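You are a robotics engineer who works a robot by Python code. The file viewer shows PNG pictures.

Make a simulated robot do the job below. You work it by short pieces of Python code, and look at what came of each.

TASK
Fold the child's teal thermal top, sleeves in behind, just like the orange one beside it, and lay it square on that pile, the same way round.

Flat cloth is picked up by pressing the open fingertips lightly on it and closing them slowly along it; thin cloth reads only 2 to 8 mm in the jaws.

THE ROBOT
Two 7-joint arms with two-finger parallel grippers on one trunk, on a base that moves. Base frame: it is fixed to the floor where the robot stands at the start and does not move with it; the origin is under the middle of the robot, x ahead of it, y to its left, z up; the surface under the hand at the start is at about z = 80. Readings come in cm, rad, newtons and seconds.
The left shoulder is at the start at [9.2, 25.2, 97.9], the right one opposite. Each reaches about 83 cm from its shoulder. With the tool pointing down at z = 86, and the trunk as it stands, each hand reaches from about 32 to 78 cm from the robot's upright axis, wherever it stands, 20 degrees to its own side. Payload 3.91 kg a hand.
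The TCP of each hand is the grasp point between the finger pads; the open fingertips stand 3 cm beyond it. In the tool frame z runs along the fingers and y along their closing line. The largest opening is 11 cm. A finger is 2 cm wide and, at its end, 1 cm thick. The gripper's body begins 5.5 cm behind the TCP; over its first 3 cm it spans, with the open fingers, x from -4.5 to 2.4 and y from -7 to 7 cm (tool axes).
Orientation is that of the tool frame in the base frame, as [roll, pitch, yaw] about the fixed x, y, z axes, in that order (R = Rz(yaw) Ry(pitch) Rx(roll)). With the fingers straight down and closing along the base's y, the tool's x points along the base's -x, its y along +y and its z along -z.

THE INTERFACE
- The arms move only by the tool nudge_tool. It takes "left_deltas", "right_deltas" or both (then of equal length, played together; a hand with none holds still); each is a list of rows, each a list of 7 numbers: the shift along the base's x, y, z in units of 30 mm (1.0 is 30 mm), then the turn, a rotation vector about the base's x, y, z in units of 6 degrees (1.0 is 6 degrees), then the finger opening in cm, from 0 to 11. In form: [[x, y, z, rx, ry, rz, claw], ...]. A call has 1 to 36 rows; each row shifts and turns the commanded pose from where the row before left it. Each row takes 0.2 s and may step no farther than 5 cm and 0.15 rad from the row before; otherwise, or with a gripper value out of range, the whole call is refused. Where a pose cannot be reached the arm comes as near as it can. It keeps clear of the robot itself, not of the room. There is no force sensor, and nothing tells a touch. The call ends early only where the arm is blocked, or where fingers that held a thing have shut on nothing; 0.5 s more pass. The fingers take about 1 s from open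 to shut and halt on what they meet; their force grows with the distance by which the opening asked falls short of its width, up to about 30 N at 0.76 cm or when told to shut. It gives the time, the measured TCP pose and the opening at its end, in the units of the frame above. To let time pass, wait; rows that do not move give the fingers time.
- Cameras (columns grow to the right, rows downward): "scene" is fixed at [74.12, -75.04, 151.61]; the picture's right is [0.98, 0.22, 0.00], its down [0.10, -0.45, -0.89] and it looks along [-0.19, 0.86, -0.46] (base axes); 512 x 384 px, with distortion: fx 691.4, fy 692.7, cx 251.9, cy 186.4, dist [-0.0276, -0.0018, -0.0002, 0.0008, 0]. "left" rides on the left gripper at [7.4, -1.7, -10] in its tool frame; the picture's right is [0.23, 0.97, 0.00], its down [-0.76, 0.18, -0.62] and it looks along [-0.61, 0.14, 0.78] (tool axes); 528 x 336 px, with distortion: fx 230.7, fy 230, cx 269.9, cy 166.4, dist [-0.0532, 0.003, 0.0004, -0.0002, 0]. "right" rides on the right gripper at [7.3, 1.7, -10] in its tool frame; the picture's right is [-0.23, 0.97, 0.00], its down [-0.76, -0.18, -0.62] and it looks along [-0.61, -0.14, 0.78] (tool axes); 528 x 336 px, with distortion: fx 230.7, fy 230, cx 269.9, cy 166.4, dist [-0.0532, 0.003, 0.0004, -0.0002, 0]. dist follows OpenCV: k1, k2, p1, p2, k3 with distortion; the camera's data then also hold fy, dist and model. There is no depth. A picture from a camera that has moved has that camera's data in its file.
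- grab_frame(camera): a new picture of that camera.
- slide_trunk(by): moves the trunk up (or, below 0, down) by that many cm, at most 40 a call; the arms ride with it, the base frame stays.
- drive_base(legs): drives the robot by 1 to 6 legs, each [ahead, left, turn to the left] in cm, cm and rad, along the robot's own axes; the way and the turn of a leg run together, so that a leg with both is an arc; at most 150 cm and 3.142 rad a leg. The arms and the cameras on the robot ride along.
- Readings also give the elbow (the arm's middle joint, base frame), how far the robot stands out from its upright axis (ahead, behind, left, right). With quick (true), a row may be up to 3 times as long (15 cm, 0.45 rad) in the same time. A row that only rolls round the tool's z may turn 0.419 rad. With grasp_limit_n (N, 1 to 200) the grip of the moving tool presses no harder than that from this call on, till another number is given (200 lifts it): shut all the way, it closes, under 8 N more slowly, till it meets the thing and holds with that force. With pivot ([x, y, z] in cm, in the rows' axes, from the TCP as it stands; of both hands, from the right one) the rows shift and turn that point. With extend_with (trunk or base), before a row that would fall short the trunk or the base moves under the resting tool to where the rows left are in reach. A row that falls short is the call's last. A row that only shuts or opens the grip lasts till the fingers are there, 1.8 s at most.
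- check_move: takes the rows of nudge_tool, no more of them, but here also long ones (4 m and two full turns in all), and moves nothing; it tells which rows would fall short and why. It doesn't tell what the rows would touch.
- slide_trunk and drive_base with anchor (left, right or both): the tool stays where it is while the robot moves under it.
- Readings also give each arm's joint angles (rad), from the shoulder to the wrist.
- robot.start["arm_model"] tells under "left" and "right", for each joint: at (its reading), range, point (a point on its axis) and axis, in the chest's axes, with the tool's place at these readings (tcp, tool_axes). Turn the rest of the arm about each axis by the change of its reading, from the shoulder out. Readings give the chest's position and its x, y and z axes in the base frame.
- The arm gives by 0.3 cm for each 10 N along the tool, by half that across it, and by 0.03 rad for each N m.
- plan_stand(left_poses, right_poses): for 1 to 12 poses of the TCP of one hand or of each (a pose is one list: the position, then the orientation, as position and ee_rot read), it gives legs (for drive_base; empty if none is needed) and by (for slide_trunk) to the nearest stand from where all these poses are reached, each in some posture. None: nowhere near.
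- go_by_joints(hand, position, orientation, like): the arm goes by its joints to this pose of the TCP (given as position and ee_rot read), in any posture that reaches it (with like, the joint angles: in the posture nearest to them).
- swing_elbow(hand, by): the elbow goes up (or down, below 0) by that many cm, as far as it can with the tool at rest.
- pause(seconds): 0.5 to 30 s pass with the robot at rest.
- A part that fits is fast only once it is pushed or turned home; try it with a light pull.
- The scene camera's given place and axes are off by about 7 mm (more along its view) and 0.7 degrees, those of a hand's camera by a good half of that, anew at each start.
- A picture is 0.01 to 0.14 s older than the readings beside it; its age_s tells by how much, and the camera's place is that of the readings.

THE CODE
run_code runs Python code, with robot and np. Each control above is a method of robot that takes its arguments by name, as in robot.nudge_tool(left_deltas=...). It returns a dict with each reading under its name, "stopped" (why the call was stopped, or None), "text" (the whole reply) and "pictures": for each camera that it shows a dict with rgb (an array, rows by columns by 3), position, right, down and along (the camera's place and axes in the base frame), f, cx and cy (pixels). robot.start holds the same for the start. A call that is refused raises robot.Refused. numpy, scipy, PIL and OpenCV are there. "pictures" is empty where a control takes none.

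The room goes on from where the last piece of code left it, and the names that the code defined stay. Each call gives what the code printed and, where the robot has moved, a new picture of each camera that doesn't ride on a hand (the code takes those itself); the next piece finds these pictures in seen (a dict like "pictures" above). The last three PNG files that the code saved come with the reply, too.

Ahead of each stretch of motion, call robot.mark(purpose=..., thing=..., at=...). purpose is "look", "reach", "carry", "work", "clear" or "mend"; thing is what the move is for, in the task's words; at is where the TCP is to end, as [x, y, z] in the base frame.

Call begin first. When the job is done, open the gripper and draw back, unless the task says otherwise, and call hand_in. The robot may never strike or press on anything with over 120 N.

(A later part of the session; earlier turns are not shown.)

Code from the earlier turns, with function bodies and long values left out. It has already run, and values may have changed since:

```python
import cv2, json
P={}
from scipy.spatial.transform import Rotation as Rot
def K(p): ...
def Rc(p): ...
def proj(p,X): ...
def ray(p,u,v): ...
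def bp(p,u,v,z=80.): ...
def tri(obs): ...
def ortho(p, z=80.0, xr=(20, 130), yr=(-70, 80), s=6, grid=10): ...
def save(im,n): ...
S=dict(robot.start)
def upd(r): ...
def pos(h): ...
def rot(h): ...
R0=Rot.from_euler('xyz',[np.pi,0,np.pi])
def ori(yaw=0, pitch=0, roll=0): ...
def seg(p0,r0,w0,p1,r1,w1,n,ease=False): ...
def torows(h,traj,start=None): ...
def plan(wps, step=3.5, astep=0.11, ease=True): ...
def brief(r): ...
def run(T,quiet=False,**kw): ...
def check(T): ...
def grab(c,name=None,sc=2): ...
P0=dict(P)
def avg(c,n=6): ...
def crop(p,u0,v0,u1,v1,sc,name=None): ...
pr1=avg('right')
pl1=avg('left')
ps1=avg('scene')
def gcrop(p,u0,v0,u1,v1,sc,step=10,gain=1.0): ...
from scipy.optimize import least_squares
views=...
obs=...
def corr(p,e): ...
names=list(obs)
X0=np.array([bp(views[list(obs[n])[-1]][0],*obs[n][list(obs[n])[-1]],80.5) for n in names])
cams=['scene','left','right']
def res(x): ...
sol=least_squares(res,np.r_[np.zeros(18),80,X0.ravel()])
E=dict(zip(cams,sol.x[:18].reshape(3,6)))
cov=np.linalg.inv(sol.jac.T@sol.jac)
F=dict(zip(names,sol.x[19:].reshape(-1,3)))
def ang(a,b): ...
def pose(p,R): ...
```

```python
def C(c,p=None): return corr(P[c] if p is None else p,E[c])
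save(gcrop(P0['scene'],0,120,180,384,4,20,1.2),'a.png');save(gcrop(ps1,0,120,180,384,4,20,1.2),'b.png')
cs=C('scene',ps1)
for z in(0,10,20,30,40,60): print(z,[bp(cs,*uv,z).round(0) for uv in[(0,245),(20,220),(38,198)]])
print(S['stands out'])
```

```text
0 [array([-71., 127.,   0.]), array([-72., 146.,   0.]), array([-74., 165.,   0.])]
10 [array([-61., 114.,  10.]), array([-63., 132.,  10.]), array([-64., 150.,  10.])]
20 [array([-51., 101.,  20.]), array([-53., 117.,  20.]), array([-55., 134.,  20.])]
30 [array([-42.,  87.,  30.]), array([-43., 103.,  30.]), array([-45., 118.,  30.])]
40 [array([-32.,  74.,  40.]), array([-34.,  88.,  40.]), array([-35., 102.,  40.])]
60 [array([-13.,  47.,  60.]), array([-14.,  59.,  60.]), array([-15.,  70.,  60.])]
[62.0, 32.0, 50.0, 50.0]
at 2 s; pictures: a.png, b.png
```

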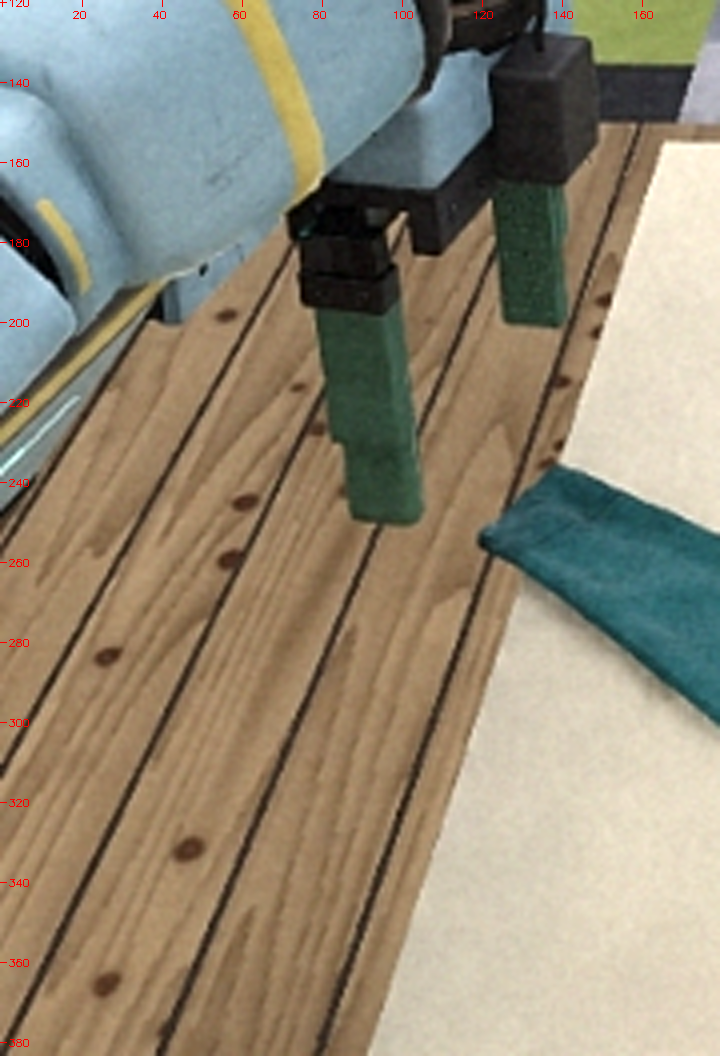

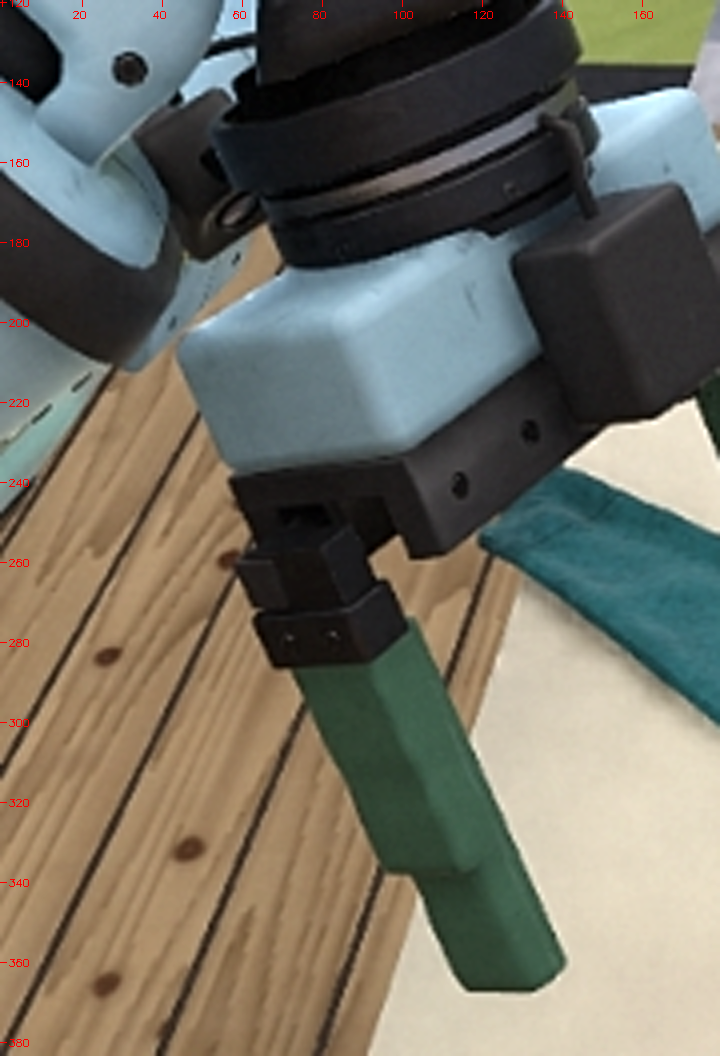

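```python
AM=robot.start['arm_model']
def fk(h,q,full=False):
    m=AM[h];R=np.eye(3);t=np.zeros(3);pts=[];axs=[]
    for i in range(7):
        a=np.array(m['axis'][i]);a=a/np.linalg.norm(a);p=np.array(m['point'][i])
        pts.append(R@p+t);axs.append(R@a)
        Ri=Rot.from_rotvec(a*(q[i]-m['at'][i])).as_matrix()
        t=R@(p-Ri@p)+t;R=R@Ri
    tcp=R@np.array(m['tcp'])+t;A=R@np.array(m['tool_axes']).T
    return (tcp,A,np.array(pts),np.array(axs)) if full else (tcp,A)
def chest(): return np.array(S['chest position']),np.array(S['chest axes']).T
for h in('left','right'):
    c,A=chest();t,B=fk(h,S[h+'_joint angles']);print(c+A@t,pos(h),Rot.from_matrix(A@B).as_euler('xyz'))
TH=np.radians(10.9);Ut=np.array([np.cos(TH),np.sin(TH),0]);Vt=np.array([-np.sin(TH),np.cos(TH),0])
def B(u,v,z): return u*Ut+v*Vt+np.array([0,0,z])
def UV(p): p=np.array(p,float); return np.array([p@Ut,p@Vt,p[2]])
def O(yaw=0,pitch=0,roll=0): return ori(yaw+np.degrees(TH),pitch,roll)
for n in F: print(n,UV(F[n]).round(1))
for x,pit in[(74,0),(78,0),(82,0),(80,25),(84,25),(88,25),(88,40)]:
    r=robot.check_move(left_deltas=torows('left',[(np.array([x,20,82.]),ori(0,pit),11)]));print(x,pit,r['text'])
```

```text
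[ 56.06828363  34.94590928 121.92647863] [ 56.04  34.96 121.97] [3.13944171 0.43308759 2.99982415]
[ 58.04364049 -32.1418381  117.91329984] [ 58.02 -32.1  117.98] [3.14123743 0.3796612  2.88169048]
hemN [60.1 32.6 79.7]
hemF [89.6 32.7 79.8]
pitN [57.8  8.7 79.6]
pitF [92.1  8.8 79.6]
shN [60.2 -5.9 79.6]
shF [90.2 -5.4 79.4]
nkN [ 69.6 -10.4  79.5]
nkF [ 80.3 -10.4  79.6]
flake [75.   1.1 79.9]
T_NL [35.1 60.6 79. ]
T_FL [115.5  62.1  79. ]
T_FR [114.2 -84.2  79. ]
T_NR [ 34.4 -83.2  79. ]
orA [ 82.9 -61.1  82. ]
puA [ 83.8 -61.1  79.5]
74 0 left hand would fall short: row 1 (row 1: joint 2 at its end (1 is at the shoulder); short by 19.7 cm and 0.192 rad; the last pose is in reach with the trunk moved by -5.0 cm; with extend_with the robot looks for a place from which the rows are in reach)
78 0 left hand would fall short: row 1 (row 1: joint 2 at its end (1 is at the shoulder); short by 25.2 cm and 0.244 rad; no clear posture reaches the last pose from here; it does with the base 10.0 cm ahead and 0.0 to the left; it does with the tool turned by [0.0, -0.524, 0.0] rad about the base axes; with extend_with the robot looks for a place from which the rows are in reach)
82 0 left hand would fall short: row 1 (row 1: joint 2 at its end (1 is at the shoulder); short by 30.9 cm and 0.297 rad; no clear posture reaches the last pose from here; it does with the base 20.0 cm ahead and 0.0 to the left; with extend_with the robot looks for a place from which the rows are in reach)
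80 25 left hand would fall short: row 1 (row 1: joint 2 at its end (1 is at the shoulder); short by 17.5 cm and 0.035 rad; another posture of the arm reaches the last pose; with extend_with the robot looks for a place from which the rows are in reach)
84 25 left hand would fall short: row 1 (row 1: joint 2 at its end (1 is at the shoulder); short by 23.3 cm and 0.07 rad; no clear posture reaches the last pose from here; it does with the base 10.0 cm ahead and 0.0 to the left; it does with the tool turned by [0.0, -0.524, 0.0] rad about the base axes; with extend_with the robot looks for a place from which the rows are in reach)
88 25 left hand would fall short: row 1 (row 1: joint 2 at its end (1 is at the shoulder); short by 29.6 cm and 0.07 rad; no clear posture reaches the last pose from here; it does with the base 10.0 cm ahead and 0.0 to the left and the trunk moved by -15.0; with extend_with the robot looks for a place from which the rows are in reach)
88 40 left hand would fall short: row 1 (row 1: joint 2 at its end (1 is at the shoulder); short by 23.1 cm and 0.122 rad; the last pose is in reach with the trunk moved by -15.0 cm; with extend_with the robot looks for a place from which the rows are in reach)
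at 2 s; pictures: scene
```

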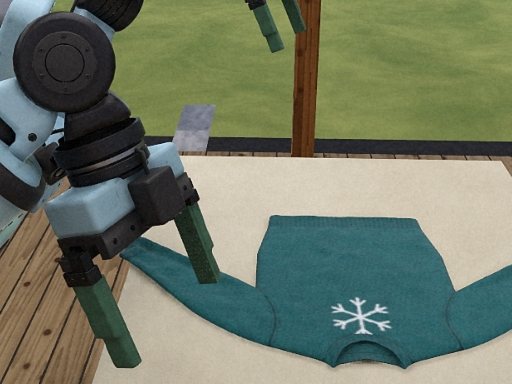

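```python
LO={h:np.array(AM[h]['range'])[:,0] for h in AM};HI={h:np.array(AM[h]['range'])[:,1] for h in AM}
CH0=(np.array(robot.start['chest position'])-[0.03,-0.14,0],np.array(robot.start['chest axes']).T)
def chest_at(bu,bv,hd=0,dz=0):
    Rz=Rot.from_euler('z',TH+np.radians(hd)).as_matrix()
    return B(bu,bv,dz)+Rz@CH0[0],Rz@CH0[1]
def ik(h,p,R,q0,ch=None,it=60,mar=0.03):
    c,A=chest() if ch is None else ch
    pt=A.T@(np.array(p)-c);Rt=A.T@R.as_matrix();q=np.array(q0,float)
    for _ in range(it):
        t,M,pts,axs=fk(h,q,True)
        e=np.r_[pt-t,20*Rot.from_matrix(Rt@M.T).as_rotvec()]
        if np.linalg.norm(e)<0.02:break
        J=np.vstack([np.cross(axs,t-pts).T,20*axs.T])
        free=np.ones(7)
        for k in range(3):
            Jf=J*free;dq=Jf.T@np.linalg.solve(Jf@Jf.T+1.0*np.eye(6),e)
            bad=((q+dq<LO[h]+mar)&(dq<0))|((q+dq>HI[h]-mar)&(dq>0))
            if not (bad&(free>0)).any():break
            free[bad]=0
        m=np.abs(dq).max();dq*=min(1,0.3/max(m,1e-9));q=np.clip(q+dq,LO[h]+mar,HI[h]-mar)
    t,M,pts,axs=fk(h,q,True)
    return q,np.linalg.norm(np.r_[pt-t,20*Rot.from_matrix(Rt@M.T).as_rotvec()]),c+A@pts[3]
rng=np.random.default_rng(0)
def sols(h,p,R,ch=None,n=60,top=6):
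    out=[]
    for _ in range(n):
        q,e,el=ik(h,p,R,rng.uniform(LO[h],HI[h]),ch)
        if e<0.1: out.append((np.minimum(q-LO[h],HI[h]-q).min(),q,el))
    out.sort(key=lambda x:-x[0]);keep=[]
    for o in out:
        if all(np.abs(o[1]-k[1]).max()>0.6 for k in keep):keep.append(o)
    for m,q,el in keep[:top]:print('  ',round(m,2),q.round(2),'elbow',UV(el).round(0))
    return keep
print('look');sols('left',[24,44,103],ori(-70,0))
ch=chest_at(12,-8,-15)
print('far grasp');sols('left',B(88,-3,82),O(0,15),ch)
print('far grasp 180');sols('left',B(88,-3,82),O(0,15)*Rot.from_euler('z',np.pi),ch)
print('near grasp');sols('right',B(62,-3,82),O(0,0),ch)
ch=chest_at(12,20,0)
print('lay');sols('left',B(50,34,84),O(90,0),ch);print();sols('right',B(50,6,84),O(90,0),ch)
```

```text
look
   0.21 [ 1.52  2.26 -0.3   2.22  2.34 -1.79 -0.89] elbow [  5.  51. 113.]
   0.15 [ 1.56  2.19 -0.29  2.22 -0.82  1.85  2.31] elbow [  6.  53. 111.]
   0.07 [ 2.5  -0.18  0.87  2.22  0.84  1.94 -0.36] elbow [ 44.  13. 109.]
far grasp
   0.64 [ 2.33  0.47 -1.72  1.06 -1.63  1.36 -2.27] elbow [ 60.  18. 101.]
   0.57 [ 2.25  0.47 -1.57  1.06  1.39 -1.43  0.86] elbow [61. 18. 99.]
   0.28 [ 1.95  0.37 -0.9   1.06  0.87 -1.72  0.73] elbow [60. 16. 91.]
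   0.12 [ 1.75 -0.14  0.17  1.06 -0.3  -1.89  0.15] elbow [56.  2. 86.]
far grasp 180
   0.55 [ 2.23  0.47 -1.52  1.06  1.36 -1.46 -2.28] elbow [61. 18. 99.]
   0.53 [ 2.44  0.44 -1.96  1.06 -1.45  1.25  0.87] elbow [ 60.  17. 104.]
   0.26 [ 2.59  0.35 -2.31  1.06  2.   -1.08 -2.33] elbow [ 59.  15. 108.]
   0.04 [ 1.85 -0.36  0.64  1.06  2.35  1.75 -0.09] elbow [54. -4. 89.]
near grasp
   0.1 [ 2.34 -0.3  -1.62  1.14  1.71 -1.54  1.17] elbow [ 47. -30. 102.]
   0.09 [ 2.19 -0.31 -1.44  1.14 -1.65  1.69 -1.97] elbow [ 47. -30.  98.]
lay
   0.2 [ 2.76  0.65 -1.96  2.31 -1.27  1.26 -0.04] elbow [ 46.  63. 112.]
   0.2 [ 2.18  0.69 -1.35  2.31 -1.46  1.73  0.05] elbow [49. 64. 98.]
   0.07 [-0.38  2.49  1.17  2.31 -1.27  1.26 -0.05] elbow [ 46.  63. 112.]

   0.14 [-0.81  2.42  1.63  2.32  1.73 -1.61  0.03] elbow [ 48. -25. 101.]
at 2 s; pictures: none, as the robot has not moved
```

```python
T=plan([{'left':([23,44,104],ori(-65,0),11)}]);check(T)
```

```text
12 rows: every row is in reach
at 2 s; pictures: scene
```

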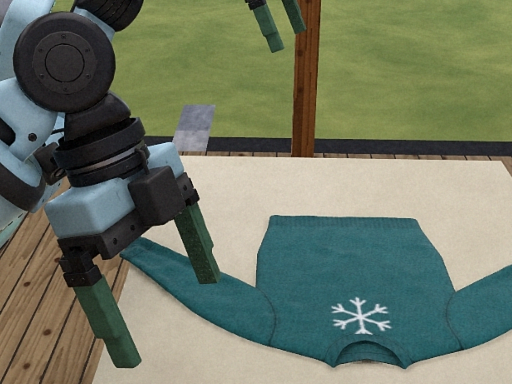

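```python
robot.mark(purpose='look',thing='room for the base under the table',at=[23,44,104])
run(T)
pl2=avg('left',3);save(gcrop(pl2,0,0,528,336,2,50,1.3),'l.png')
```

```text
t 5.3 stopped None
  left [22.96, 43.98, 104.03] [3.14, 0.002, 2.012] 11.01 elbow [-2.19, 54.7, 108.61] [1.648, 2.072, -0.253, 2.208, 2.323, -1.99, -0.646]
  right [57.97, -32.0, 118.04] [3.14, 0.386, 2.881] 11.01 elbow [30.69, -42.99, 116.31] [2.916, 0.653, -1.513, 1.18, -1.506, 1.955, -2.372]
  base [0.03, -0.14, 0.003] chest [7.63, -0.01, 99.13] [-23.8, 27.6]
at 5 s; pictures: scene, l.png
```

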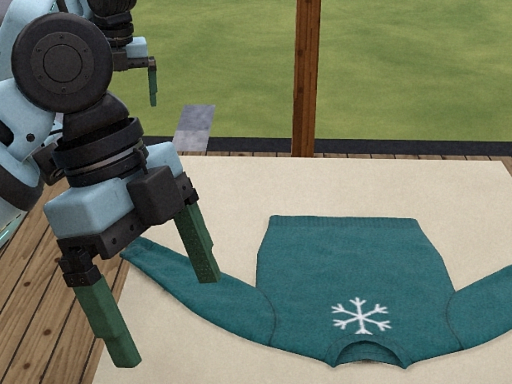

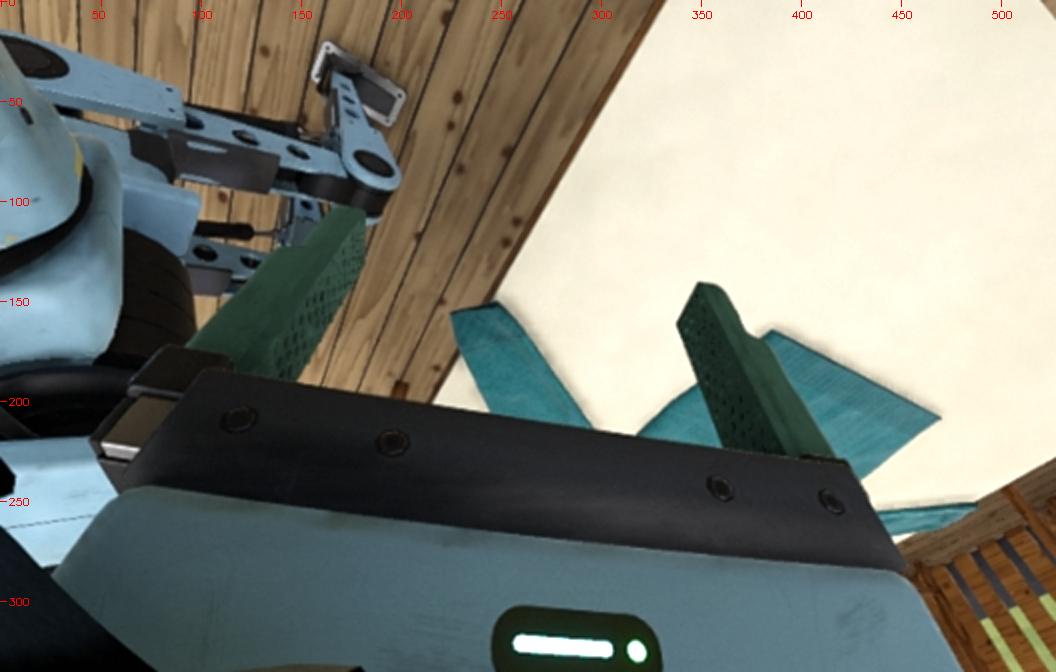

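```python
cl=C('left',pl2)
print('foot',bp(cl,203,46,1).round(0),bp(cl,163,21,1).round(0))
for z in(30,35,40,45):print('knee',z,bp(cl,200,88,z).round(0),bp(cl,186,83,z).round(0))
for z in (60,70,80):print('pelvis',z,bp(cl,99,98,z).round(0),bp(cl,96,150,z).round(0))
print('leg',UV(bp(cl,200,191,0)).round(0))
print('edge',UV(bp(cl,333,0,79)).round(1),UV(bp(cl,250,146,79)).round(1),[UV(bp(cl,325,0,z)).round(1) for z in(77,76,75)])
print('hem',[UV(bp(cl,385,164.5,z)).round(1) for z in(79.5,80.5)],[UV(bp(cl,470,208.5,z)).round(1) for z in(79.5,80.5)])
def follow(h,q,poses,ch,verbose=True):
    # poses: list of (p,R); follows with a pull to mid-range
    q=np.array(q,float);t,M=fk(h,q);p0=ch[0]+ch[1]@t;R0_=Rot.from_matrix(ch[1]@M)
    for p,R in poses:
        n=max(2,int(np.linalg.norm(np.array(p)-p0)/2),int((R*R0_.inv()).magnitude()/0.08));worst=0;mm=9
        for pp,RR,_ in seg(p0,R0_,0,p,R,0,n):
            for k in range(3):
                t,M,pts,axs=fk(h,q,True);J=np.vstack([np.cross(axs,t-pts).T,20*axs.T]);nv=np.linalg.svd(J)[2][-1]
                g=1/(q-LO[h]+.02)**2-1/(HI[h]-q+.02)**2
                q2,e,el=ik(h,pp,RR,q+nv*np.clip(0.01*(g@nv),-0.03,0.03),ch,it=15);q=q2
            worst=max(worst,e);mm=min(mm,np.minimum(q-LO[h],HI[h]-q).min())
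        if verbose:print('  ',h,UV(p).round(0),'err',round(worst,1),'margin',round(mm,2),q.round(2),'elbow',UV(el).round(0))
        p0,R0_=np.array(p,float),R
    return q
Z180=Rot.from_euler('z',np.pi)
for st in[(17,-3,-12),(17,0,-20)]:
    print(st);ch=chest_at(*st)
    for flip in(0,1):
        Rg=O(0,12)*(Z180 if flip else Rot.identity())
        q,e,el=ik('left',B(88,-3,82),Rg,[2.25,0.47,-1.57,1.06,1.39,-1.43,-2.28 if flip else .86],ch);print('L',flip,e,q.round(2))
    q=follow('right',S['right_joint angles'],[(B(62,-10,98),O(-90,0)),(B(62,-3,92),O(-179,0)),(B(62,-3,82),O(-179,0))],ch)
```

```text
foot [ 8. 15.  1.] [-11.  13.   1.]
knee 30 [17. 11. 30.] [12.  9. 30.]
knee 35 [17. 13. 35.] [12. 11. 35.]
knee 40 [17. 15. 40.] [12. 14. 40.]
knee 45 [17. 18. 45.] [13. 16. 45.]
pelvis 60 [-2.  7. 60.] [  2. -11.  60.]
pelvis 70 [ 2. 15. 70.] [ 5.  0. 70.]
pelvis 80 [ 6. 23. 80.] [ 8. 12. 80.]
leg [ 37. -77.   0.]
edge [34.7 48.6 79. ] [34.9 23.5 79. ] [array([34.2, 48.2, 77. ]), array([34.4, 48.3, 76. ]), array([34.6, 48.3, 75. ])]
hem [array([59.6, 32.3, 79.5]), array([58.7, 32.6, 80.5])] [array([88. , 32.4, 79.5]), array([86.3, 32.8, 80.5])]
(17, -3, -12)
L 0 0.00036531492786656233 [ 2.26  0.33 -1.56  1.11  1.42 -1.49  0.99]
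L 1 0.00036519917044889244 [ 2.26  0.33 -1.56  1.11  1.42 -1.49 -2.15]
   right [ 62. -10.  98.] err 0.0 margin 0.05 [ 2.65  0.16 -1.51  1.58 -1.14  1.69 -0.32] elbow [ 50. -38. 112.]
   right [62. -3. 92.] err 0.0 margin 0.32 [ 2.57 -0.02 -1.56  1.52 -1.22  1.59  1.32] elbow [ 52. -32. 109.]
   right [62. -3. 82.] err 0.0 margin 0.38 [ 2.4  -0.02 -1.67  1.59 -1.39  1.47  1.37] elbow [ 54. -33. 104.]
(17, 0, -20)
L 0 0.0075375786315818195 [ 2.26  0.51 -1.57  1.27  1.41 -1.51  1.11]
L 1 0.007610047986467693 [ 2.26  0.51 -1.57  1.27  1.41 -1.51 -2.03]
   right [ 62. -10.  98.] err 0.0 margin 0.05 [ 2.65  0.05 -1.51  1.47 -1.14  1.69 -0.47] elbow [ 46. -36. 112.]
   right [62. -3. 92.] err 0.0 margin 0.28 [ 2.57 -0.12 -1.56  1.42 -1.22  1.59  1.18] elbow [ 48. -31. 109.]
   right [62. -3. 82.] err 0.0 margin 0.28 [ 2.39 -0.12 -1.66  1.5  -1.38  1.47  1.24] elbow [ 50. -31. 103.]
at 5 s; pictures: none, as the robot has not moved
```

```python
def OT(yaw=0,fwd=0,side=0):
    # yaw about the tool's axis first, then lean in table axes: fwd>0 fingers point to +U, side>0 fingers point to +V
    return Rot.from_euler('z',TH)*Rot.from_euler('y',-fwd,degrees=True)*Rot.from_euler('x',side,degrees=True)*Rot.from_euler('z',yaw,degrees=True)*R0
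def ride(p,R,st0,st1):
    d=Rot.from_euler('z',st1[2]-st0[2],degrees=True);return B(st1[0],st1[1],0)+d.apply(np.array(p)-B(st0[0],st0[1],0)),d*R
stA=(14,-3,-20);stB=(12,15,0)
for yl,yr in[(-180,-180),(0,0)]:
  print('yaws',yl,yr)
  for h,y0,sg in(('left',yl,1),('right',yr,-1)):
    ch=chest_at(*stA)
    if h=='left':
        q,e,el=ik('left',B(90,-2,92),OT(y0,10),[2.25,0.47,-1.57,1.06,1.39,-1.43,-2.28 if y0 else .86],ch);print(e,q.round(2))
    else: q=follow(h,S['right_joint angles'],[(B(62,-20,100),OT(y0/2,10)),(B(60,-2,92),OT(y0,0))],ch)
    path=[(B(75+15*sg,-2,82),OT(y0,10 if sg>0 else 0))]
    for th,cu,cv,z,f in[(10,72,0,95,15),(40,72,-5,112,30),(70,76,-20,124,45)]:
        path.append((B(cu+15*sg*np.cos(np.radians(th)),cv+15*sg*np.sin(np.radians(th)),z),OT(y0+th,f)))
    q=follow(h,q,path,ch)
    ch=chest_at(*stB)
    q=follow(h,q,[(B(88,15+15*sg,121),OT(y0+90,60)),(B(70,15+15*sg,103),OT(y0+90,45)),(B(50,15+15*sg,83),OT(y0+90,25))],ch)
```

```text
yaws -180 -180
0.0013234488273246288 [ 2.41  0.44 -1.52  0.91  1.5  -1.66 -2.34]
   left [90. -2. 82.] err 0.0 margin 0.38 [ 2.26  0.49 -1.56  1.02  1.45 -1.5  -2.27] elbow [65. 20. 99.]
   left [87.  3. 95.] err 0.0 margin 0.33 [ 2.47  0.67 -1.52  1.28  1.49 -1.68 -2.02] elbow [ 63.  26. 105.]
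   left [ 83.   5. 112.] err 0.0 margin 0.19 [ 2.75  0.68 -1.46  1.33  1.42 -1.81 -1.51] elbow [ 60.  27. 112.]
   left [ 81.  -6. 124.] err 0.0 margin 0.14 [ 2.82  0.31 -1.27  1.03  1.12 -1.87 -1.03] elbow [ 58.  16. 117.]
   left [ 88.  30. 121.] err 0.0 margin 0.19 [ 2.59  0.18 -1.04  0.84  0.84 -1.38 -1.02] elbow [ 52.  44. 111.]
   left [ 70.  30. 103.] err 0.0 margin 0.32 [ 2.45  0.63 -1.27  1.94  1.15 -1.68 -0.36] elbow [ 49.  58. 106.]
   left [50. 30. 83.] err 2.4 margin 0.03 [ 2.48  0.68 -1.71  2.48  1.38 -1.54  0.24] elbow [ 48.  59. 105.]
   right [ 62. -20. 100.] err 0.0 margin 0.05 [ 2.64  0.22 -1.48  1.54 -1.31  1.67 -0.57] elbow [ 41. -44. 112.]
   right [60. -2. 92.] err 0.0 margin 0.15 [ 2.57 -0.25 -1.56  1.27 -1.22  1.6   1.18] elbow [ 46. -29. 109.]
   right [60. -2. 82.] err 0.0 margin 0.15 [ 2.38 -0.25 -1.65  1.35 -1.39  1.49  1.24] elbow [ 47. -30. 103.]
   right [57. -3. 95.] err 0.0 margin 0.17 [ 2.61 -0.15 -1.46  1.58 -1.44  1.57  1.23] elbow [ 45. -32. 111.]
   right [ 61. -15. 112.] err 0.0 margin 0.23 [ 2.74  0.12 -1.22  1.54 -1.52  1.75  0.43] elbow [ 40. -41. 116.]
   right [ 71. -34. 124.] err 0.0 margin 0.22 [ 2.73  0.24 -1.05  1.02 -1.83  1.67 -0.78] elbow [ 38. -44. 115.]
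   right [ 88.  -0. 121.] err 0.0 margin 0.26 [ 2.62  0.21 -1.15  0.85 -2.21  1.35 -0.99] elbow [ 51. -14. 112.]
   right [ 70.   0. 103.] err 0.0 margin 0.36 [ 2.49  0.65 -1.31  1.94 -1.97  1.65 -0.35] elbow [ 48. -28. 106.]
   right [50.  0. 83.] err 2.4 margin 0.03 [ 2.39  0.7  -1.62  2.48 -1.78  1.62  0.22] elbow [ 48. -29. 103.]
yaws 0 0
0.001331908307345071 [ 2.41  0.44 -1.52  0.91  1.5  -1.66  0.81]
   left [90. -2. 82.] err 0.0 margin 0.38 [ 2.25  0.49 -1.55  1.02  1.45 -1.51  0.87] elbow [65. 20. 99.]
   left [87.  3. 95.] err 0.0 margin 0.33 [ 2.47  0.67 -1.52  1.28  1.49 -1.68  1.12] elbow [ 63.  26. 105.]
   left [ 83.   5. 112.] err 0.0 margin 0.19 [ 2.75  0.68 -1.45  1.33  1.42 -1.81  1.63] elbow [ 60.  27. 112.]
   left [ 81.  -6. 124.] err 0.0 margin 0.14 [ 2.82  0.31 -1.27  1.03  1.12 -1.87  2.12] elbow [ 58.  16. 117.]
   left [ 88.  30. 121.] err 0.0 margin 0.19 [ 2.58  0.18 -1.03  0.84  0.82 -1.39  2.12] elbow [ 52.  44. 111.]
   left [ 70.  30. 103.] err 0.0 margin 0.25 [ 2.38  0.61 -1.18  1.94  1.1  -1.74  2.75] elbow [ 49.  57. 104.]
   left [50. 30. 83.] err 5.0 margin 0.04 [ 1.8   0.7  -1.02  2.43  1.22 -1.92  2.96] elbow [47. 60. 88.]
   right [ 62. -20. 100.] err 0.0 margin 0.06 [ 2.63  0.22 -1.46  1.54 -1.32  1.68 -2.13] elbow [ 41. -44. 111.]
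   right [60. -2. 92.] err 0.0 margin 0.15 [ 2.56 -0.25 -1.54  1.27 -1.24  1.62 -1.96] elbow [ 46. -29. 109.]
   right [60. -2. 82.] err 0.0 margin 0.15 [ 2.37 -0.25 -1.64  1.35 -1.4   1.5  -1.9 ] elbow [ 47. -30. 103.]
   right [57. -3. 95.] err 0.0 margin 0.17 [ 2.61 -0.15 -1.45  1.58 -1.44  1.58 -1.91] elbow [ 45. -32. 111.]
   right [ 61. -15. 112.] err 0.0 margin 0.23 [ 2.74  0.12 -1.22  1.54 -1.53  1.76 -2.72] elbow [ 40. -41. 116.]
   right [ 71. -34. 124.] err 14.6 margin 0.1 [ 2.78  0.45 -1.27  1.63 -1.94  1.51 -2.88] elbow [ 34. -50. 115.]
   right [ 88.  -0. 121.] err 18.6 margin 0.12 [ 2.8   0.42 -1.47  1.49 -2.21  1.42 -2.87] elbow [ 47. -21. 116.]
   right [ 70.   0. 103.] err 18.1 margin 0.12 [ 2.77  0.62 -1.42  2.12 -1.8   1.73 -2.89] elbow [ 46. -27. 113.]
   right [50.  0. 83.] err 11.5 margin 0.03 [ 2.63  0.67 -1.86  2.48 -1.74  1.42 -2.89] elbow [ 47. -28. 109.]
at 5 s; pictures: none, as the robot has not moved
```

```python
def base_uv():
    x,y,h=S['robot x, y, heading'];u=UV([x,y,0]);return round(u[0],1),round(u[1],1),round(np.degrees(h-TH),1)
def drive_to(u,v,hd,**kw):
    x,y,h=S['robot x, y, heading'];d=(B(u,v,0)-[x,y,0])[:2];th=TH+np.radians(hd)-h
    d=np.array([[np.cos(h),np.sin(h)],[-np.sin(h),np.cos(h)]])@d
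    if abs(th)>1e-3:
        s,c=np.sin(th)/th,(1-np.cos(th))/th;d=np.linalg.solve([[s,-c],[c,s]],d)
    r=upd(robot.drive_base(legs=[[float(d[0]),float(d[1]),float(th)]],**kw));brief(r);print('base uv',base_uv());return r
robot.mark(purpose='reach',thing='shoulders of the teal top',at=list(map(float,B(90,-2,93))))
r=drive_to(*stA)
print(r['text'])
```

```text
t 7.0 stopped None
  left [43.8, 39.74, 104.01] [3.14, 0.002, 1.857] 11.01 elbow [20.59, 54.31, 108.59] [1.648, 2.072, -0.253, 2.208, 2.323, -1.99, -0.644]
  right [66.62, -40.75, 117.97] [3.14, 0.384, 2.728] 11.01 elbow [37.9, -47.4, 116.33] [2.915, 0.653, -1.513, 1.18, -1.506, 1.955, -2.37]
  base [14.06, -0.08, -0.16] chest [21.81, -1.35, 99.13] [-23.8, 27.6]
base uv (np.float64(13.8), np.float64(-2.7), np.float64(-20.1))
time_s: 7.0
left_position: [43.8, 39.74, 104.01]
left_ee_rot: [3.14, 0.002, 1.857]
left_width: 11.01
left_joint angles: [1.648, 2.072, -0.253, 2.208, 2.323, -1.99, -0.644]
left_elbow: [20.59, 54.31, 108.59]
right_position: [66.62, -40.75, 117.97]
right_ee_rot: [3.14, 0.384, 2.728]
right_width: 11.01
right_joint angles: [2.915, 0.653, -1.513, 1.18, -1.506, 1.955, -2.37]
right_elbow: [37.9, -47.4, 116.33]
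trunk travel left (down, up): [-23.8, 27.6]
robot x, y, heading: [14.06, -0.08, -0.16]
stands out: [62.0, 32.0, 63.0, 50.0]
chest position: [21.81, -1.35, 99.13]
chest axes: [[0.7903, -0.1237, -0.6002], [0.1547, 0.988, 0.0], [0.5929, -0.0929, 0.7999]]
at 7 s; pictures: scene
```

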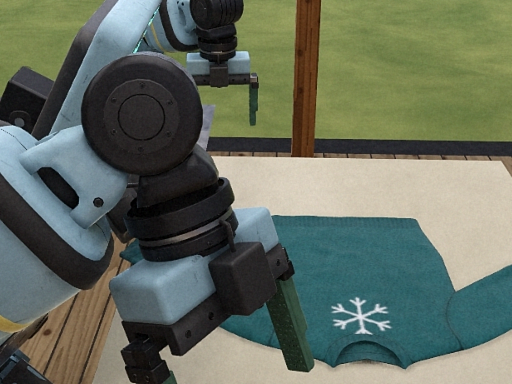

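```python
tp=B(89.5,-2,94);Rg=OT(-180,10)
q,e,el=ik('left',tp,Rg,[2.41,0.44,-1.52,0.91,1.5,-1.66,-2.34]);print(q.round(2),e)
r=upd(robot.go_by_joints(hand='left',position=list(map(float,tp)),orientation=list(map(float,Rg.as_euler('xyz'))),like=list(map(float,q))));brief(r)
T=plan([{'right':(B(61,-22,104),OT(-105,10),8),'ease':False},{'right':(B(60.5,-2,92),OT(-180,0),5),'ease':False}],astep=0.135)
c=check(T)
if 'every row' in c['text']:
    run(T)
    a=avg('left',3);b=avg('right',3)
    save(gcrop(a,0,0,528,336,2,50,1.2),'l.png');save(gcrop(b,0,0,528,336,2,50,1.2),'r.png')
```

```text
[ 2.44  0.43 -1.51  0.9   1.51 -1.69 -2.34] 0.0005553490800483383
t 11.2 stopped None
  left [88.25, 14.94, 94.02] [-3.138, -0.174, 0.187] 11.01 elbow [59.29, 29.61, 105.1] [2.442, 0.429, -1.517, 0.897, 1.51, -1.696, -2.34]
  right [66.6, -40.75, 118.02] [3.14, 0.386, 2.726] 11.01 elbow [37.99, -47.4, 116.31] [2.916, 0.651, -1.513, 1.178, -1.506, 1.957, -2.372]
  base [14.11, -0.08, -0.16] chest [21.82, -1.32, 99.08] [-23.8, 27.6]
20 rows: right hand would fall short: row 19, 20 (row 19: the arm would meet the robot's body; short by 0.6 cm and 0.035 rad; the last pose is in reach with the trunk moved by 10.0 cm; with extend_with the robot looks for a place from which the rows are in reach)
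at 11 s; pictures: scene
```

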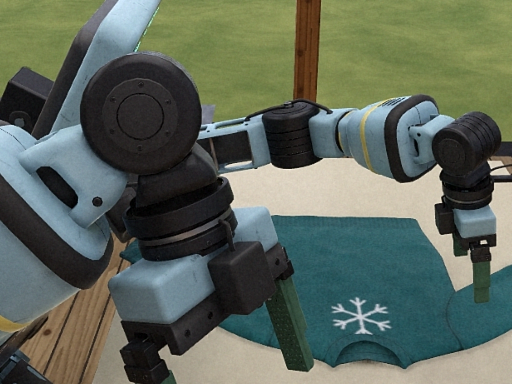

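```python
for fw,sd,u in[(0,0,60.5),(-15,0,60.5),(15,0,60.5),(-25,0,60.5),(0,8,60.5),(0,0,63)]:
    T=plan([{'right':(B(61,-22,104),OT(-105,10),8),'ease':False},{'right':(B(u,-4,92),OT(-180,fw,sd),5),'ease':False},{'right':(B(u,-2,82),None,5),'ease':False}],astep=0.135)
    print(fw,sd,u);check(T)
a=avg('left',3);save(gcrop(a,0,0,528,336,2,50,1.2),'l.png')
```

```text
0 0 60.5
23 rows: right hand would fall short: row 20, 21, 22, 23 (row 20: the arm would meet the robot's body; short by 0.7 cm and 0.035 rad; the last pose is in reach with the trunk moved by 5.0 cm; with extend_with the robot looks for a place from which the rows are in reach)
-15 0 60.5
24 rows: right hand would fall short: row 19, 20, 21, 22, 23, 24 (row 19: the arm would meet the robot's body; short by 0.7 cm and 0.052 rad; no clear posture reaches the last pose from here; it does with the base 7.1 cm ahead and 7.1 to the left; it does with the tool turned by [0.244, 0.052, -0.07] rad about the base axes; with extend_with the robot looks for a place from which the rows are in reach)
15 0 60.5
23 rows: every row is in reach
-25 0 60.5
24 rows: right hand would fall short: row 18, 19, 20, 21, 22, 23, 24 (row 18: the arm would meet the robot's body; short by 1.2 cm and 0.087 rad; no clear posture reaches the last pose from here; it does with the base 7.1 cm ahead and 7.1 to the left; it does with the tool turned by [0.192, -0.157, -0.07] rad about the base axes; with extend_with the robot looks for a place from which the rows are in reach)
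0 8 60.5
23 rows: every row is in reach
0 0 63
23 rows: right hand would fall short: row 20, 21, 22, 23 (row 20: the arm would meet the robot's body; short by 2.2 cm and 0.14 rad; no clear posture reaches the last pose from here; it does with the base 7.1 cm ahead and 7.1 to the left; it does with the tool turned by [0.262, 0.052, 0.0] rad about the base axes; with extend_with the robot looks for a place from which the rows are in reach)
at 11 s; pictures: scene, l.png
```

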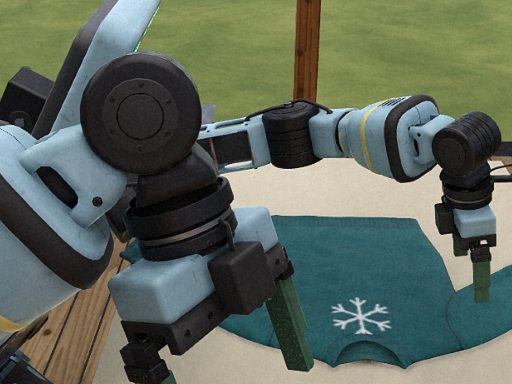

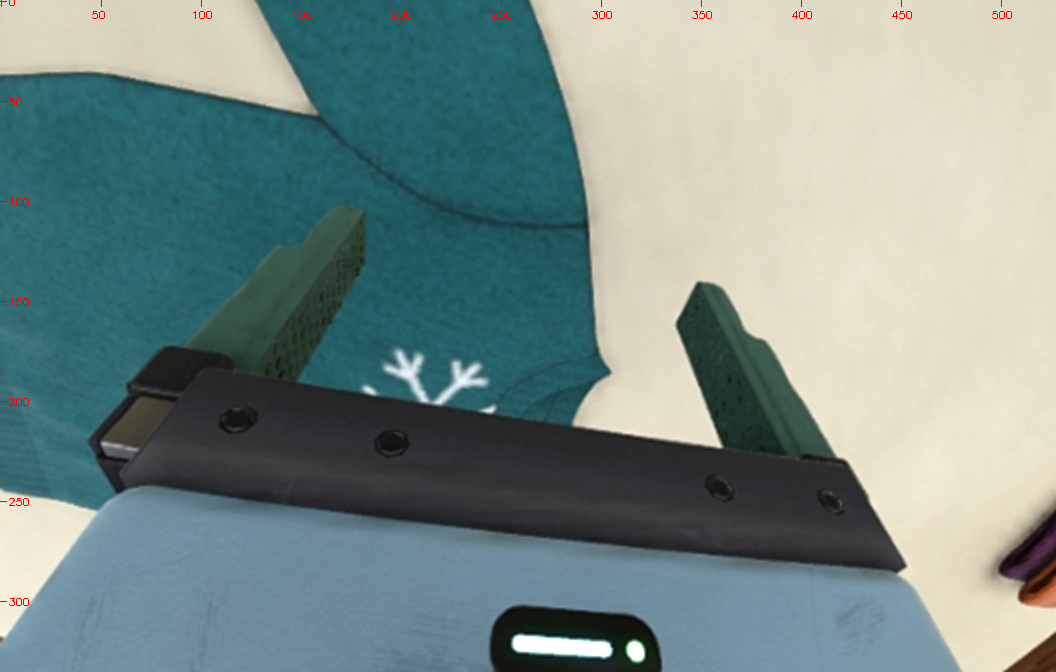

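```python
pl3=a
T=plan([{'right':(B(61,-22,104),OT(-105,10),8),'ease':False},{'right':(B(59.5,-2.5,91),OT(-180,12),5),'ease':False}],astep=0.135)
c=check(T)
if 'every row' in c['text']:
    robot.mark(purpose='reach',thing='near shoulder of the teal top',at=list(map(float,B(60,-2,82))))
    run(T)
    pr3=avg('right',3);pl3=avg('left',3)
    save(gcrop(pr3,0,0,528,336,2,50,1.2),'r.png');save(gcrop(pl3,120,30,340,230,5,20,1.2),'l.png')
```

```text
20 rows: every row is in reach
t 15.6 stopped None
  left [88.25, 14.96, 94.01] [-3.14, -0.175, 0.188] 11.01 elbow [59.29, 29.61, 105.1] [2.438, 0.431, -1.517, 0.897, 1.51, -1.695, -2.339]
  right [58.93, 8.87, 90.92] [3.138, -0.21, 0.19] 4.99 elbow [49.48, -22.1, 112.1] [2.676, -0.183, -1.658, 1.497, -1.307, 1.391, 1.318]
  base [14.11, -0.08, -0.16] chest [21.79, -1.32, 99.17] [-23.8, 27.6]
at 16 s; pictures: scene, r.png, l.png
```

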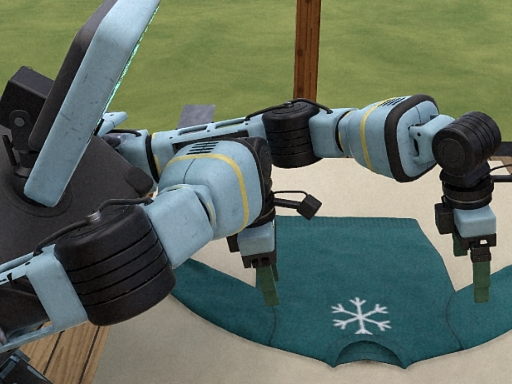

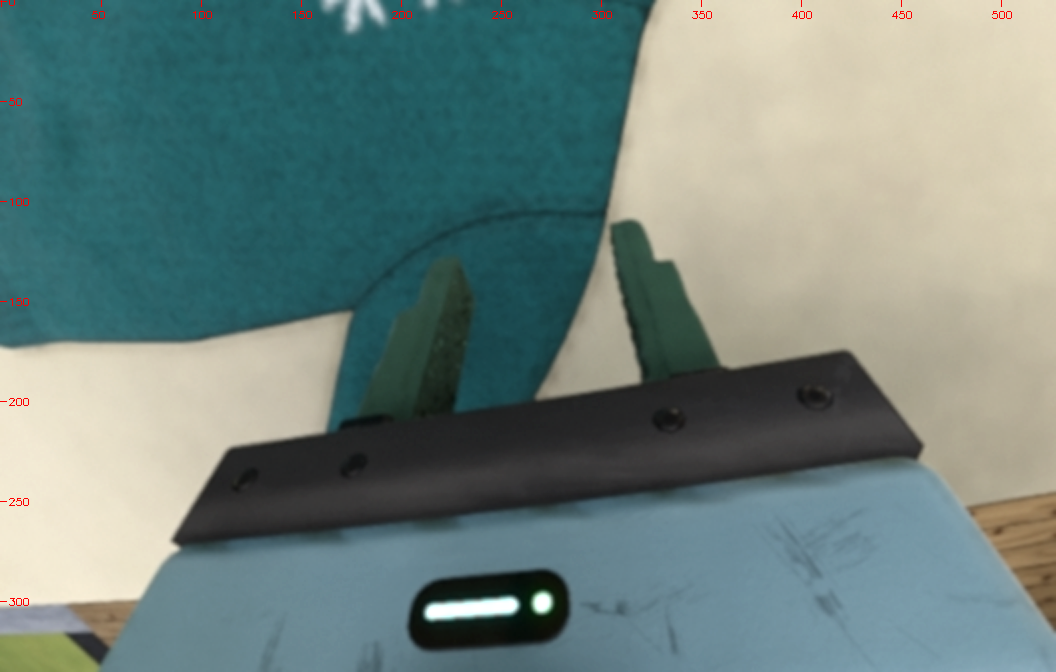

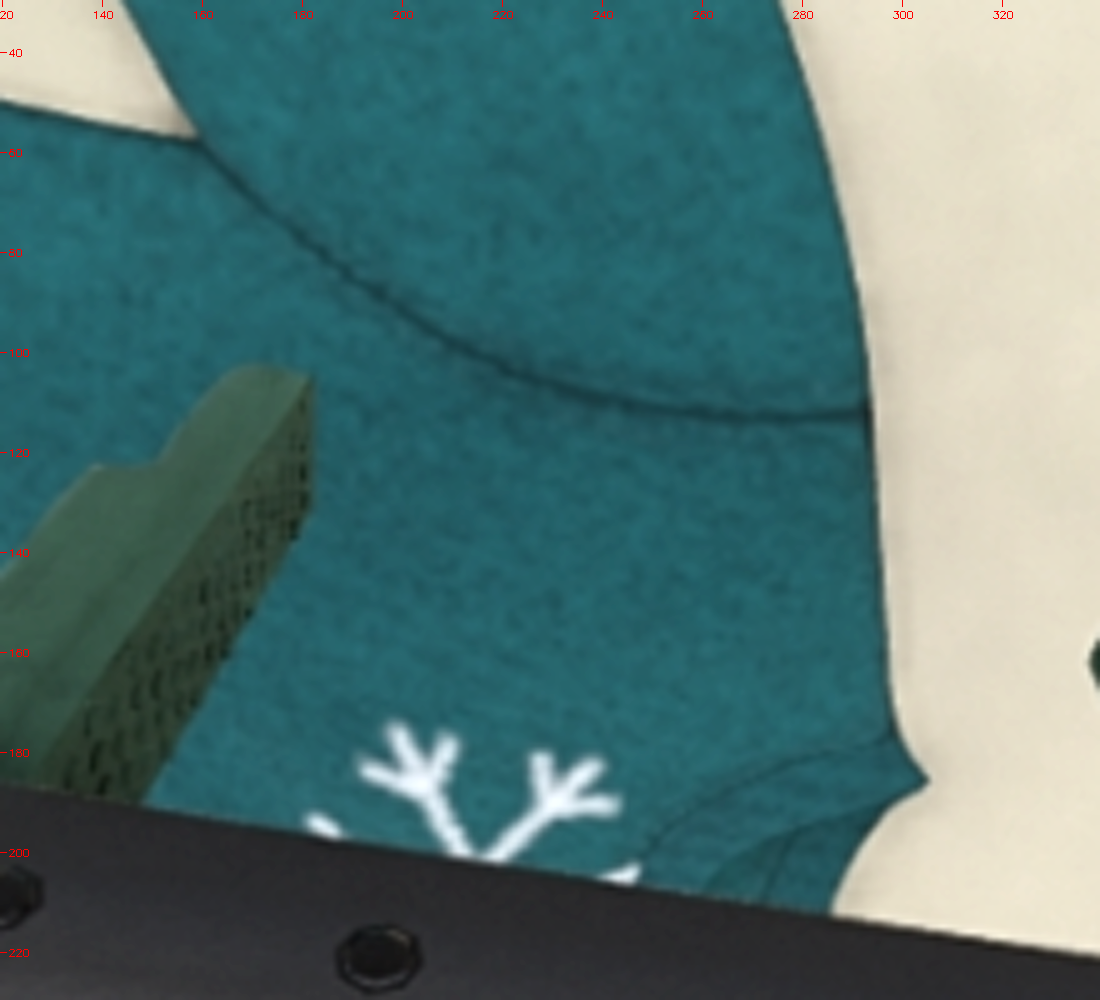

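```python
views.update({'l3':(pl3,'left'),'r3':(pr3,'right'),'l2':(pl2,'left')})
obs['pitF']['l3']=(159.7,58.1);obs['shF']['l3']=(292.7,110.9);obs['nkF']['l3']=(305.3,185.3)
obs['pitN']['r3']=(177,154.5);obs['shN']['r3']=(302,106)
obs['hemN']['l2']=(385,164.5);obs['hemF']['l2']=(470,208.5)
sol=least_squares(res,sol.x)
E=dict(zip(cams,sol.x[:18].reshape(3,6)));print({k:v.round(2) for k,v in E.items()},'zt',sol.x[18],sol.cost)
cov=np.linalg.inv(sol.jac.T@sol.jac);print('sd zt',cov[18,18]**.5)
F=dict(zip(names,sol.x[19:].reshape(-1,3)))
for n in F: print(n,UV(F[n]).round(1),{v:(proj(corr(views[v][0],E[views[v][1]]),F[n])-uv).round(1).tolist() for v,uv in obs[n].items()})
for h,p in(('left',pl3),('right',pr3)):
    w=S[h+'_width']/2
    X=[pos(h)+rot(h).apply([x,y,3]) for y in(-w,w) for x in(1,-1)]
    print(h,proj(p,X).round(1).tolist(),proj(C(h,p),X).round(1).tolist())
```

```text
{'scene': array([ 0.24, -0.22, -0.09,  0.76, -0.33,  0.41]), 'left': array([-0.17, -0.4 , -0.78, -0.05, -0.76,  0.34]), 'right': array([ 0.19, -0.15, -0.45,  0.04,  0.2 , -0.17])} zt 79.08407155349303 31.60179599980454
sd zt 0.27410219589623364
hemN [59.6 32.7 79.9] {'s': [-0.2, 0.6], 'l0': [0.3, -0.0], 'l2': [0.2, 0.2]}
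hemF [89.1 32.9 79.8] {'s': [-0.4, 0.9], 'l1': [-0.3, -0.4], 'l2': [1.2, 0.5]}
pitN [57.4  9.  79.8] {'s': [0.3, 0.2], 'l0': [0.3, 0.1], 'r0': [-0.1, 0.1], 'r3': [0.1, 0.3]}
pitF [91.9  9.4 79.5] {'s': [0.3, -0.1], 'l1': [1.0, 0.5], 'l3': [0.3, 0.4]}
shN [59.7 -5.5 79.8] {'s': [-0.2, -0.9], 'l0': [0.2, -1.3], 'r3': [0.3, -0.8]}
shF [89.7 -5.4 79.7] {'s': [0.3, -0.2], 'l1': [-2.1, -0.5], 'l3': [-0.7, -0.5]}
nkN [ 69.2 -10.   79.6] {'s': [-0.8, 0.0], 'l0': [0.7, -0.1], 'r0': [-0.4, 1.5]}
nkF [ 80.  -10.   79.6] {'s': [0.5, 0.2], 'l1': [-0.0, -0.2], 'l3': [-0.3, 0.4]}
flake [74.6  1.5 80.1] {'s': [0.3, -0.1], 'l1': [-0.1, -0.3]}
T_NL [34.5 61.4 79.1] {'s': [0.0, -0.0]}
T_FL [115.1  62.7  79.1] {'s': [0.0, -0.5], 'l1': [-0.3, -0.2]}
T_FR [114.  -83.3  79.1] {'l1': [-0.3, 0.6], 'r1': [0.1, -0.5]}
T_NR [ 34.5 -82.4  79.1] {'r1': [-0.0, 0.0]}
orA [ 82.8 -60.6  81.8] {'l1': [-0.0, 0.5], 'r1': [-0.2, -0.4]}
puA [ 83.7 -60.5  79.3] {'l1': [-0.0, 0.2], 'r1': [-0.1, -0.2]}
left [[181.8, 98.9], [181.8, 127.8], [353.4, 135.2], [341.0, 158.8]] [[186.1, 108.3], [185.3, 135.1], [348.5, 143.3], [336.7, 165.1]]
right [[226.9, 125.9], [236.7, 150.9], [304.7, 109.3], [308.9, 136.7]] [[226.0, 129.3], [235.7, 153.4], [301.2, 113.1], [305.7, 139.5]]
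at 16 s; pictures: none, as the robot has not moved
```

```python
def tip(u,v,z,R): return B(u,v,z)-R.apply([0,0,3.])
def tipnow(h): return UV(pos(h)+rot(h).apply([0,0,3.]))
RL=OT(-180,10);RR=OT(-180,12)
robot.mark(purpose='reach',thing='shoulders of the teal top',at=list(map(float,tip(89.7,-1.7,79.6,RL))))
T=plan([{'left':(tip(89.7,-1.7,82,RL),RL,5),'right':(tip(59.7,-1.8,82,RR),RR,5),'n':5},
        {'left':(tip(89.7,-1.7,79.6,RL),RL,5),'right':(tip(59.7,-1.8,79.6,RR),RR,5),'n':4}])
c=check(T)
if 'every row' in c['text']:
    run(T);print(tipnow('left').round(2),tipnow('right').round(2))
    save(gcrop(avg('left',3),120,30,400,230,4,20,1.3),'l.png');save(gcrop(avg('right',3),120,30,400,230,4,20,1.3),'r.png')
```

```text
9 rows: right hand would fall short: row 2, 3, 4, 5, 6, 7, 8, 9 (row 2: the arm would meet the robot's body; short by 0.4 cm and 0.0 rad; another posture of the arm reaches the last pose; with extend_with the robot looks for a place from which the rows are in reach)
at 16 s; pictures: scene
```

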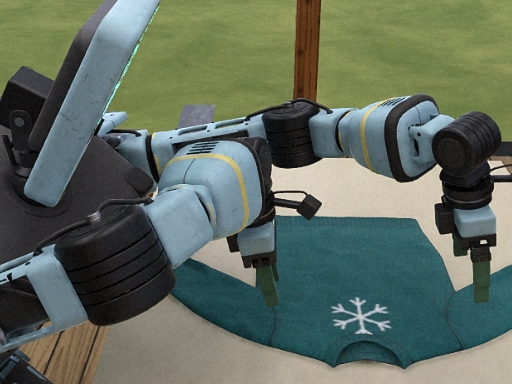

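```python
for fw in(15,18,21):
    RR=OT(-180,fw)
    T=plan([{'left':(tip(89.7,-1.7,82,RL),RL,5),'right':(tip(59.5,-1.9,82,RR),RR,5),'n':5},
        {'left':(tip(89.7,-1.7,79.6,RL),RL,5),'right':(tip(59.5,-1.9,79.65,RR),RR,5),'n':4}])
    c=check(T)
    if 'every row' in c['text']:
        print(fw);run(T);print(tipnow('left').round(2),tipnow('right').round(2))
        save(gcrop(avg('left',3),120,30,400,230,4,20,1.3),'l.png');save(gcrop(avg('right',3),120,30,400,230,4,20,1.3),'r.png');break
```

```text
9 rows: right hand would fall short: row 3, 4, 5, 6, 7, 8, 9 (row 3: the arm would meet the robot's body; short by 0.6 cm and 0.0 rad; another posture of the arm reaches the last pose; with extend_with the robot looks for a place from which the rows are in reach)
9 rows: right hand would fall short: row 4, 5, 6, 7, 8, 9 (row 4: the arm would meet the robot's body; short by 0.8 cm and 0.017 rad; another posture of the arm reaches the last pose; with extend_with the robot looks for a place from which the rows are in reach)
9 rows: right hand would fall short: row 5, 6, 7, 8, 9 (row 5: the arm would meet the robot's body; short by 0.9 cm and 0.017 rad; another posture of the arm reaches the last pose; with extend_with the robot looks for a place from which the rows are in reach)
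at 16 s; pictures: scene
```

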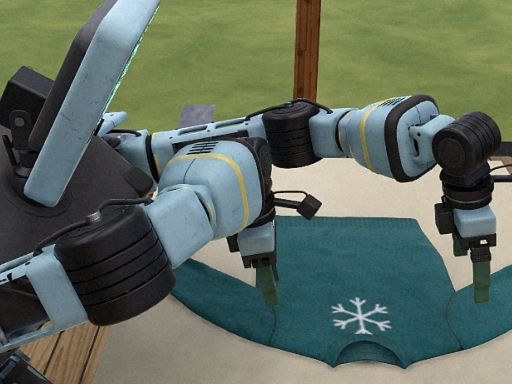

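```python
r=upd(robot.swing_elbow(hand='right',by=-5));brief(r)
RR=OT(-180,13)
T=plan([{'left':(tip(89.7,-1.7,82,RL),RL,5),'right':(tip(59.5,-1.9,82,RR),RR,5),'n':5},
        {'left':(tip(89.7,-1.7,79.6,RL),RL,5),'right':(tip(59.5,-1.9,79.65,RR),RR,5),'n':4}])
c=check(T)
if 'every row' in c['text']:
    run(T);print(tipnow('left').round(2),tipnow('right').round(2))
    save(gcrop(avg('left',3),120,30,400,230,4,20,1.3),'l.png');save(gcrop(avg('right',3),120,30,400,230,4,20,1.3),'r.png')
```

```text
t 16.2 stopped None
  left [88.25, 14.95, 93.98] [-3.14, -0.175, 0.188] 11.01 elbow [59.29, 29.61, 105.1] [2.438, 0.431, -1.517, 0.897, 1.51, -1.695, -2.339]
  right [58.92, 8.84, 90.97] [3.14, -0.21, 0.192] 4.99 elbow [50.1, -22.32, 110.6] [2.62, -0.178, -1.602, 1.499, -1.368, 1.45, 1.328]
  base [14.11, -0.08, -0.16] chest [21.8, -1.33, 99.12] [-23.8, 27.6]
9 rows: right hand would fall short: row 3, 4, 5, 6, 7, 8, 9 (row 3: the arm would meet the robot's body; short by 1.6 cm and 0.0 rad; another posture of the arm reaches the last pose; with extend_with the robot looks for a place from which the rows are in reach)
at 16 s; pictures: scene
```

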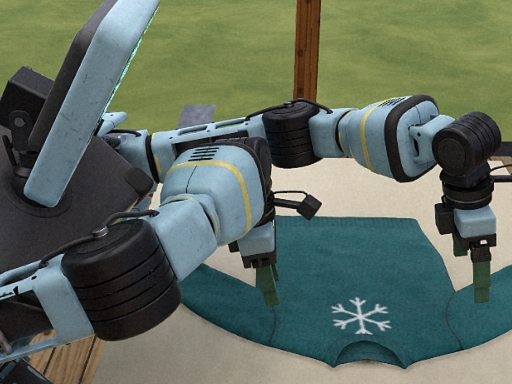

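```python
for st in[(13.8,-2.7,-20),(13.8,-2.7,-13),(15,-2.7,-11),(15,0,-13),(15,2,-15)]:
    ch=chest_at(*st)
    a=ik('left',tip(89.7,-1.7,79.6,OT(-180,13)),OT(-180,13),S['left_joint angles'],ch);b=ik('right',tip(59.5,-1.9,79.6,RR),RR,S['right_joint angles'],ch)
    a2=ik('left',pos('left'),rot('left'),S['left_joint angles'],ch)
    print(st,a[0].round(2),round(a[1],2),round(a2[0][3],2),b[0].round(2),round(b[1],2))
```

```text
(13.8, -2.7, -20) [ 2.27  0.54 -1.57  1.13  1.41 -1.48 -2.19] 0.0 0.89 [ 2.51 -0.2  -1.74  1.59 -1.5   1.31  1.44] 0.02
(13.8, -2.7, -13) [ 2.26  0.29 -1.57  0.89  1.43 -1.46 -2.31] 0.0 0.51 [ 2.53 -0.06 -1.76  1.72 -1.52  1.31  1.54] 0.0
(15, -2.7, -11) [ 2.26  0.25 -1.57  0.91  1.43 -1.46 -2.29] 0.01 0.54 [ 2.54 -0.01 -1.77  1.8  -1.52  1.31  1.61] 0.0
(15, 0, -13) [ 2.27  0.24 -1.57  0.9   1.42 -1.47 -2.25] 0.01 0.52 [ 2.54  0.03 -1.77  1.83 -1.53  1.31  1.57] 0.0
(15, 2, -15) [ 2.27  0.25 -1.57  0.9   1.42 -1.47 -2.22] 0.01 0.54 [ 2.53  0.04 -1.76  1.84 -1.54  1.31  1.53] 0.0
at 16 s; pictures: none, as the robot has not moved
```

```python
r=drive_to(15,-0.5,-14,anchor='both')
RL=OT(-180,12);RR=OT(-180,8)
T=plan([{'left':(tip(89.7,-1.7,82,RL),RL,5),'right':(tip(59.7,-1.9,82,RR),RR,5),'n':5},
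        {'left':(tip(89.7,-1.7,79.6,RL),RL,5),'right':(tip(59.7,-1.9,79.55,RR),RR,5),'n':4}])
c=check(T)
if 'every row' in c['text']:
    run(T);print(tipnow('left').round(2),tipnow('right').round(2))
    save(gcrop(avg('left',3),120,30,400,230,4,20,1.3),'l.png');save(gcrop(avg('right',3),120,30,400,230,4,20,1.3),'r.png')
```

```text
t 17.8 stopped None
  left [88.25, 14.66, 93.99] [-3.14, -0.173, 0.187] 11.01 elbow [58.01, 26.92, 105.29] [2.428, 0.14, -1.478, 0.62, 1.478, -1.684, -2.431]
  right [58.84, 8.64, 90.99] [3.141, -0.214, 0.187] 4.99 elbow [53.4, -22.9, 111.19] [2.628, 0.026, -1.618, 1.721, -1.377, 1.449, 1.449]
  base [15.05, 1.98, -0.051] chest [22.48, 1.82, 99.13] [-23.8, 27.6]
base uv (np.float64(15.2), np.float64(-0.9), np.float64(-13.8))
9 rows: every row is in reach
t 20.0 stopped None
  left [87.76, 15.2, 83.32] [-3.134, -0.218, 0.183] 5.02 elbow [58.4, 31.59, 99.59] [2.26, 0.283, -1.531, 0.925, 1.403, -1.508, -2.262]
  right [58.56, 9.39, 83.2] [-3.131, -0.145, 0.19] 4.99 elbow [55.0, -21.78, 106.61] [2.491, -0.009, -1.712, 1.717, -1.457, 1.365, 1.468]
  base [15.06, 1.99, -0.051] chest [22.34, 1.84, 99.14] [-23.8, 27.6]
[89.7  -1.65 80.39] [59.71 -1.82 80.23]
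at 20 s; pictures: scene, l.png, r.png
```

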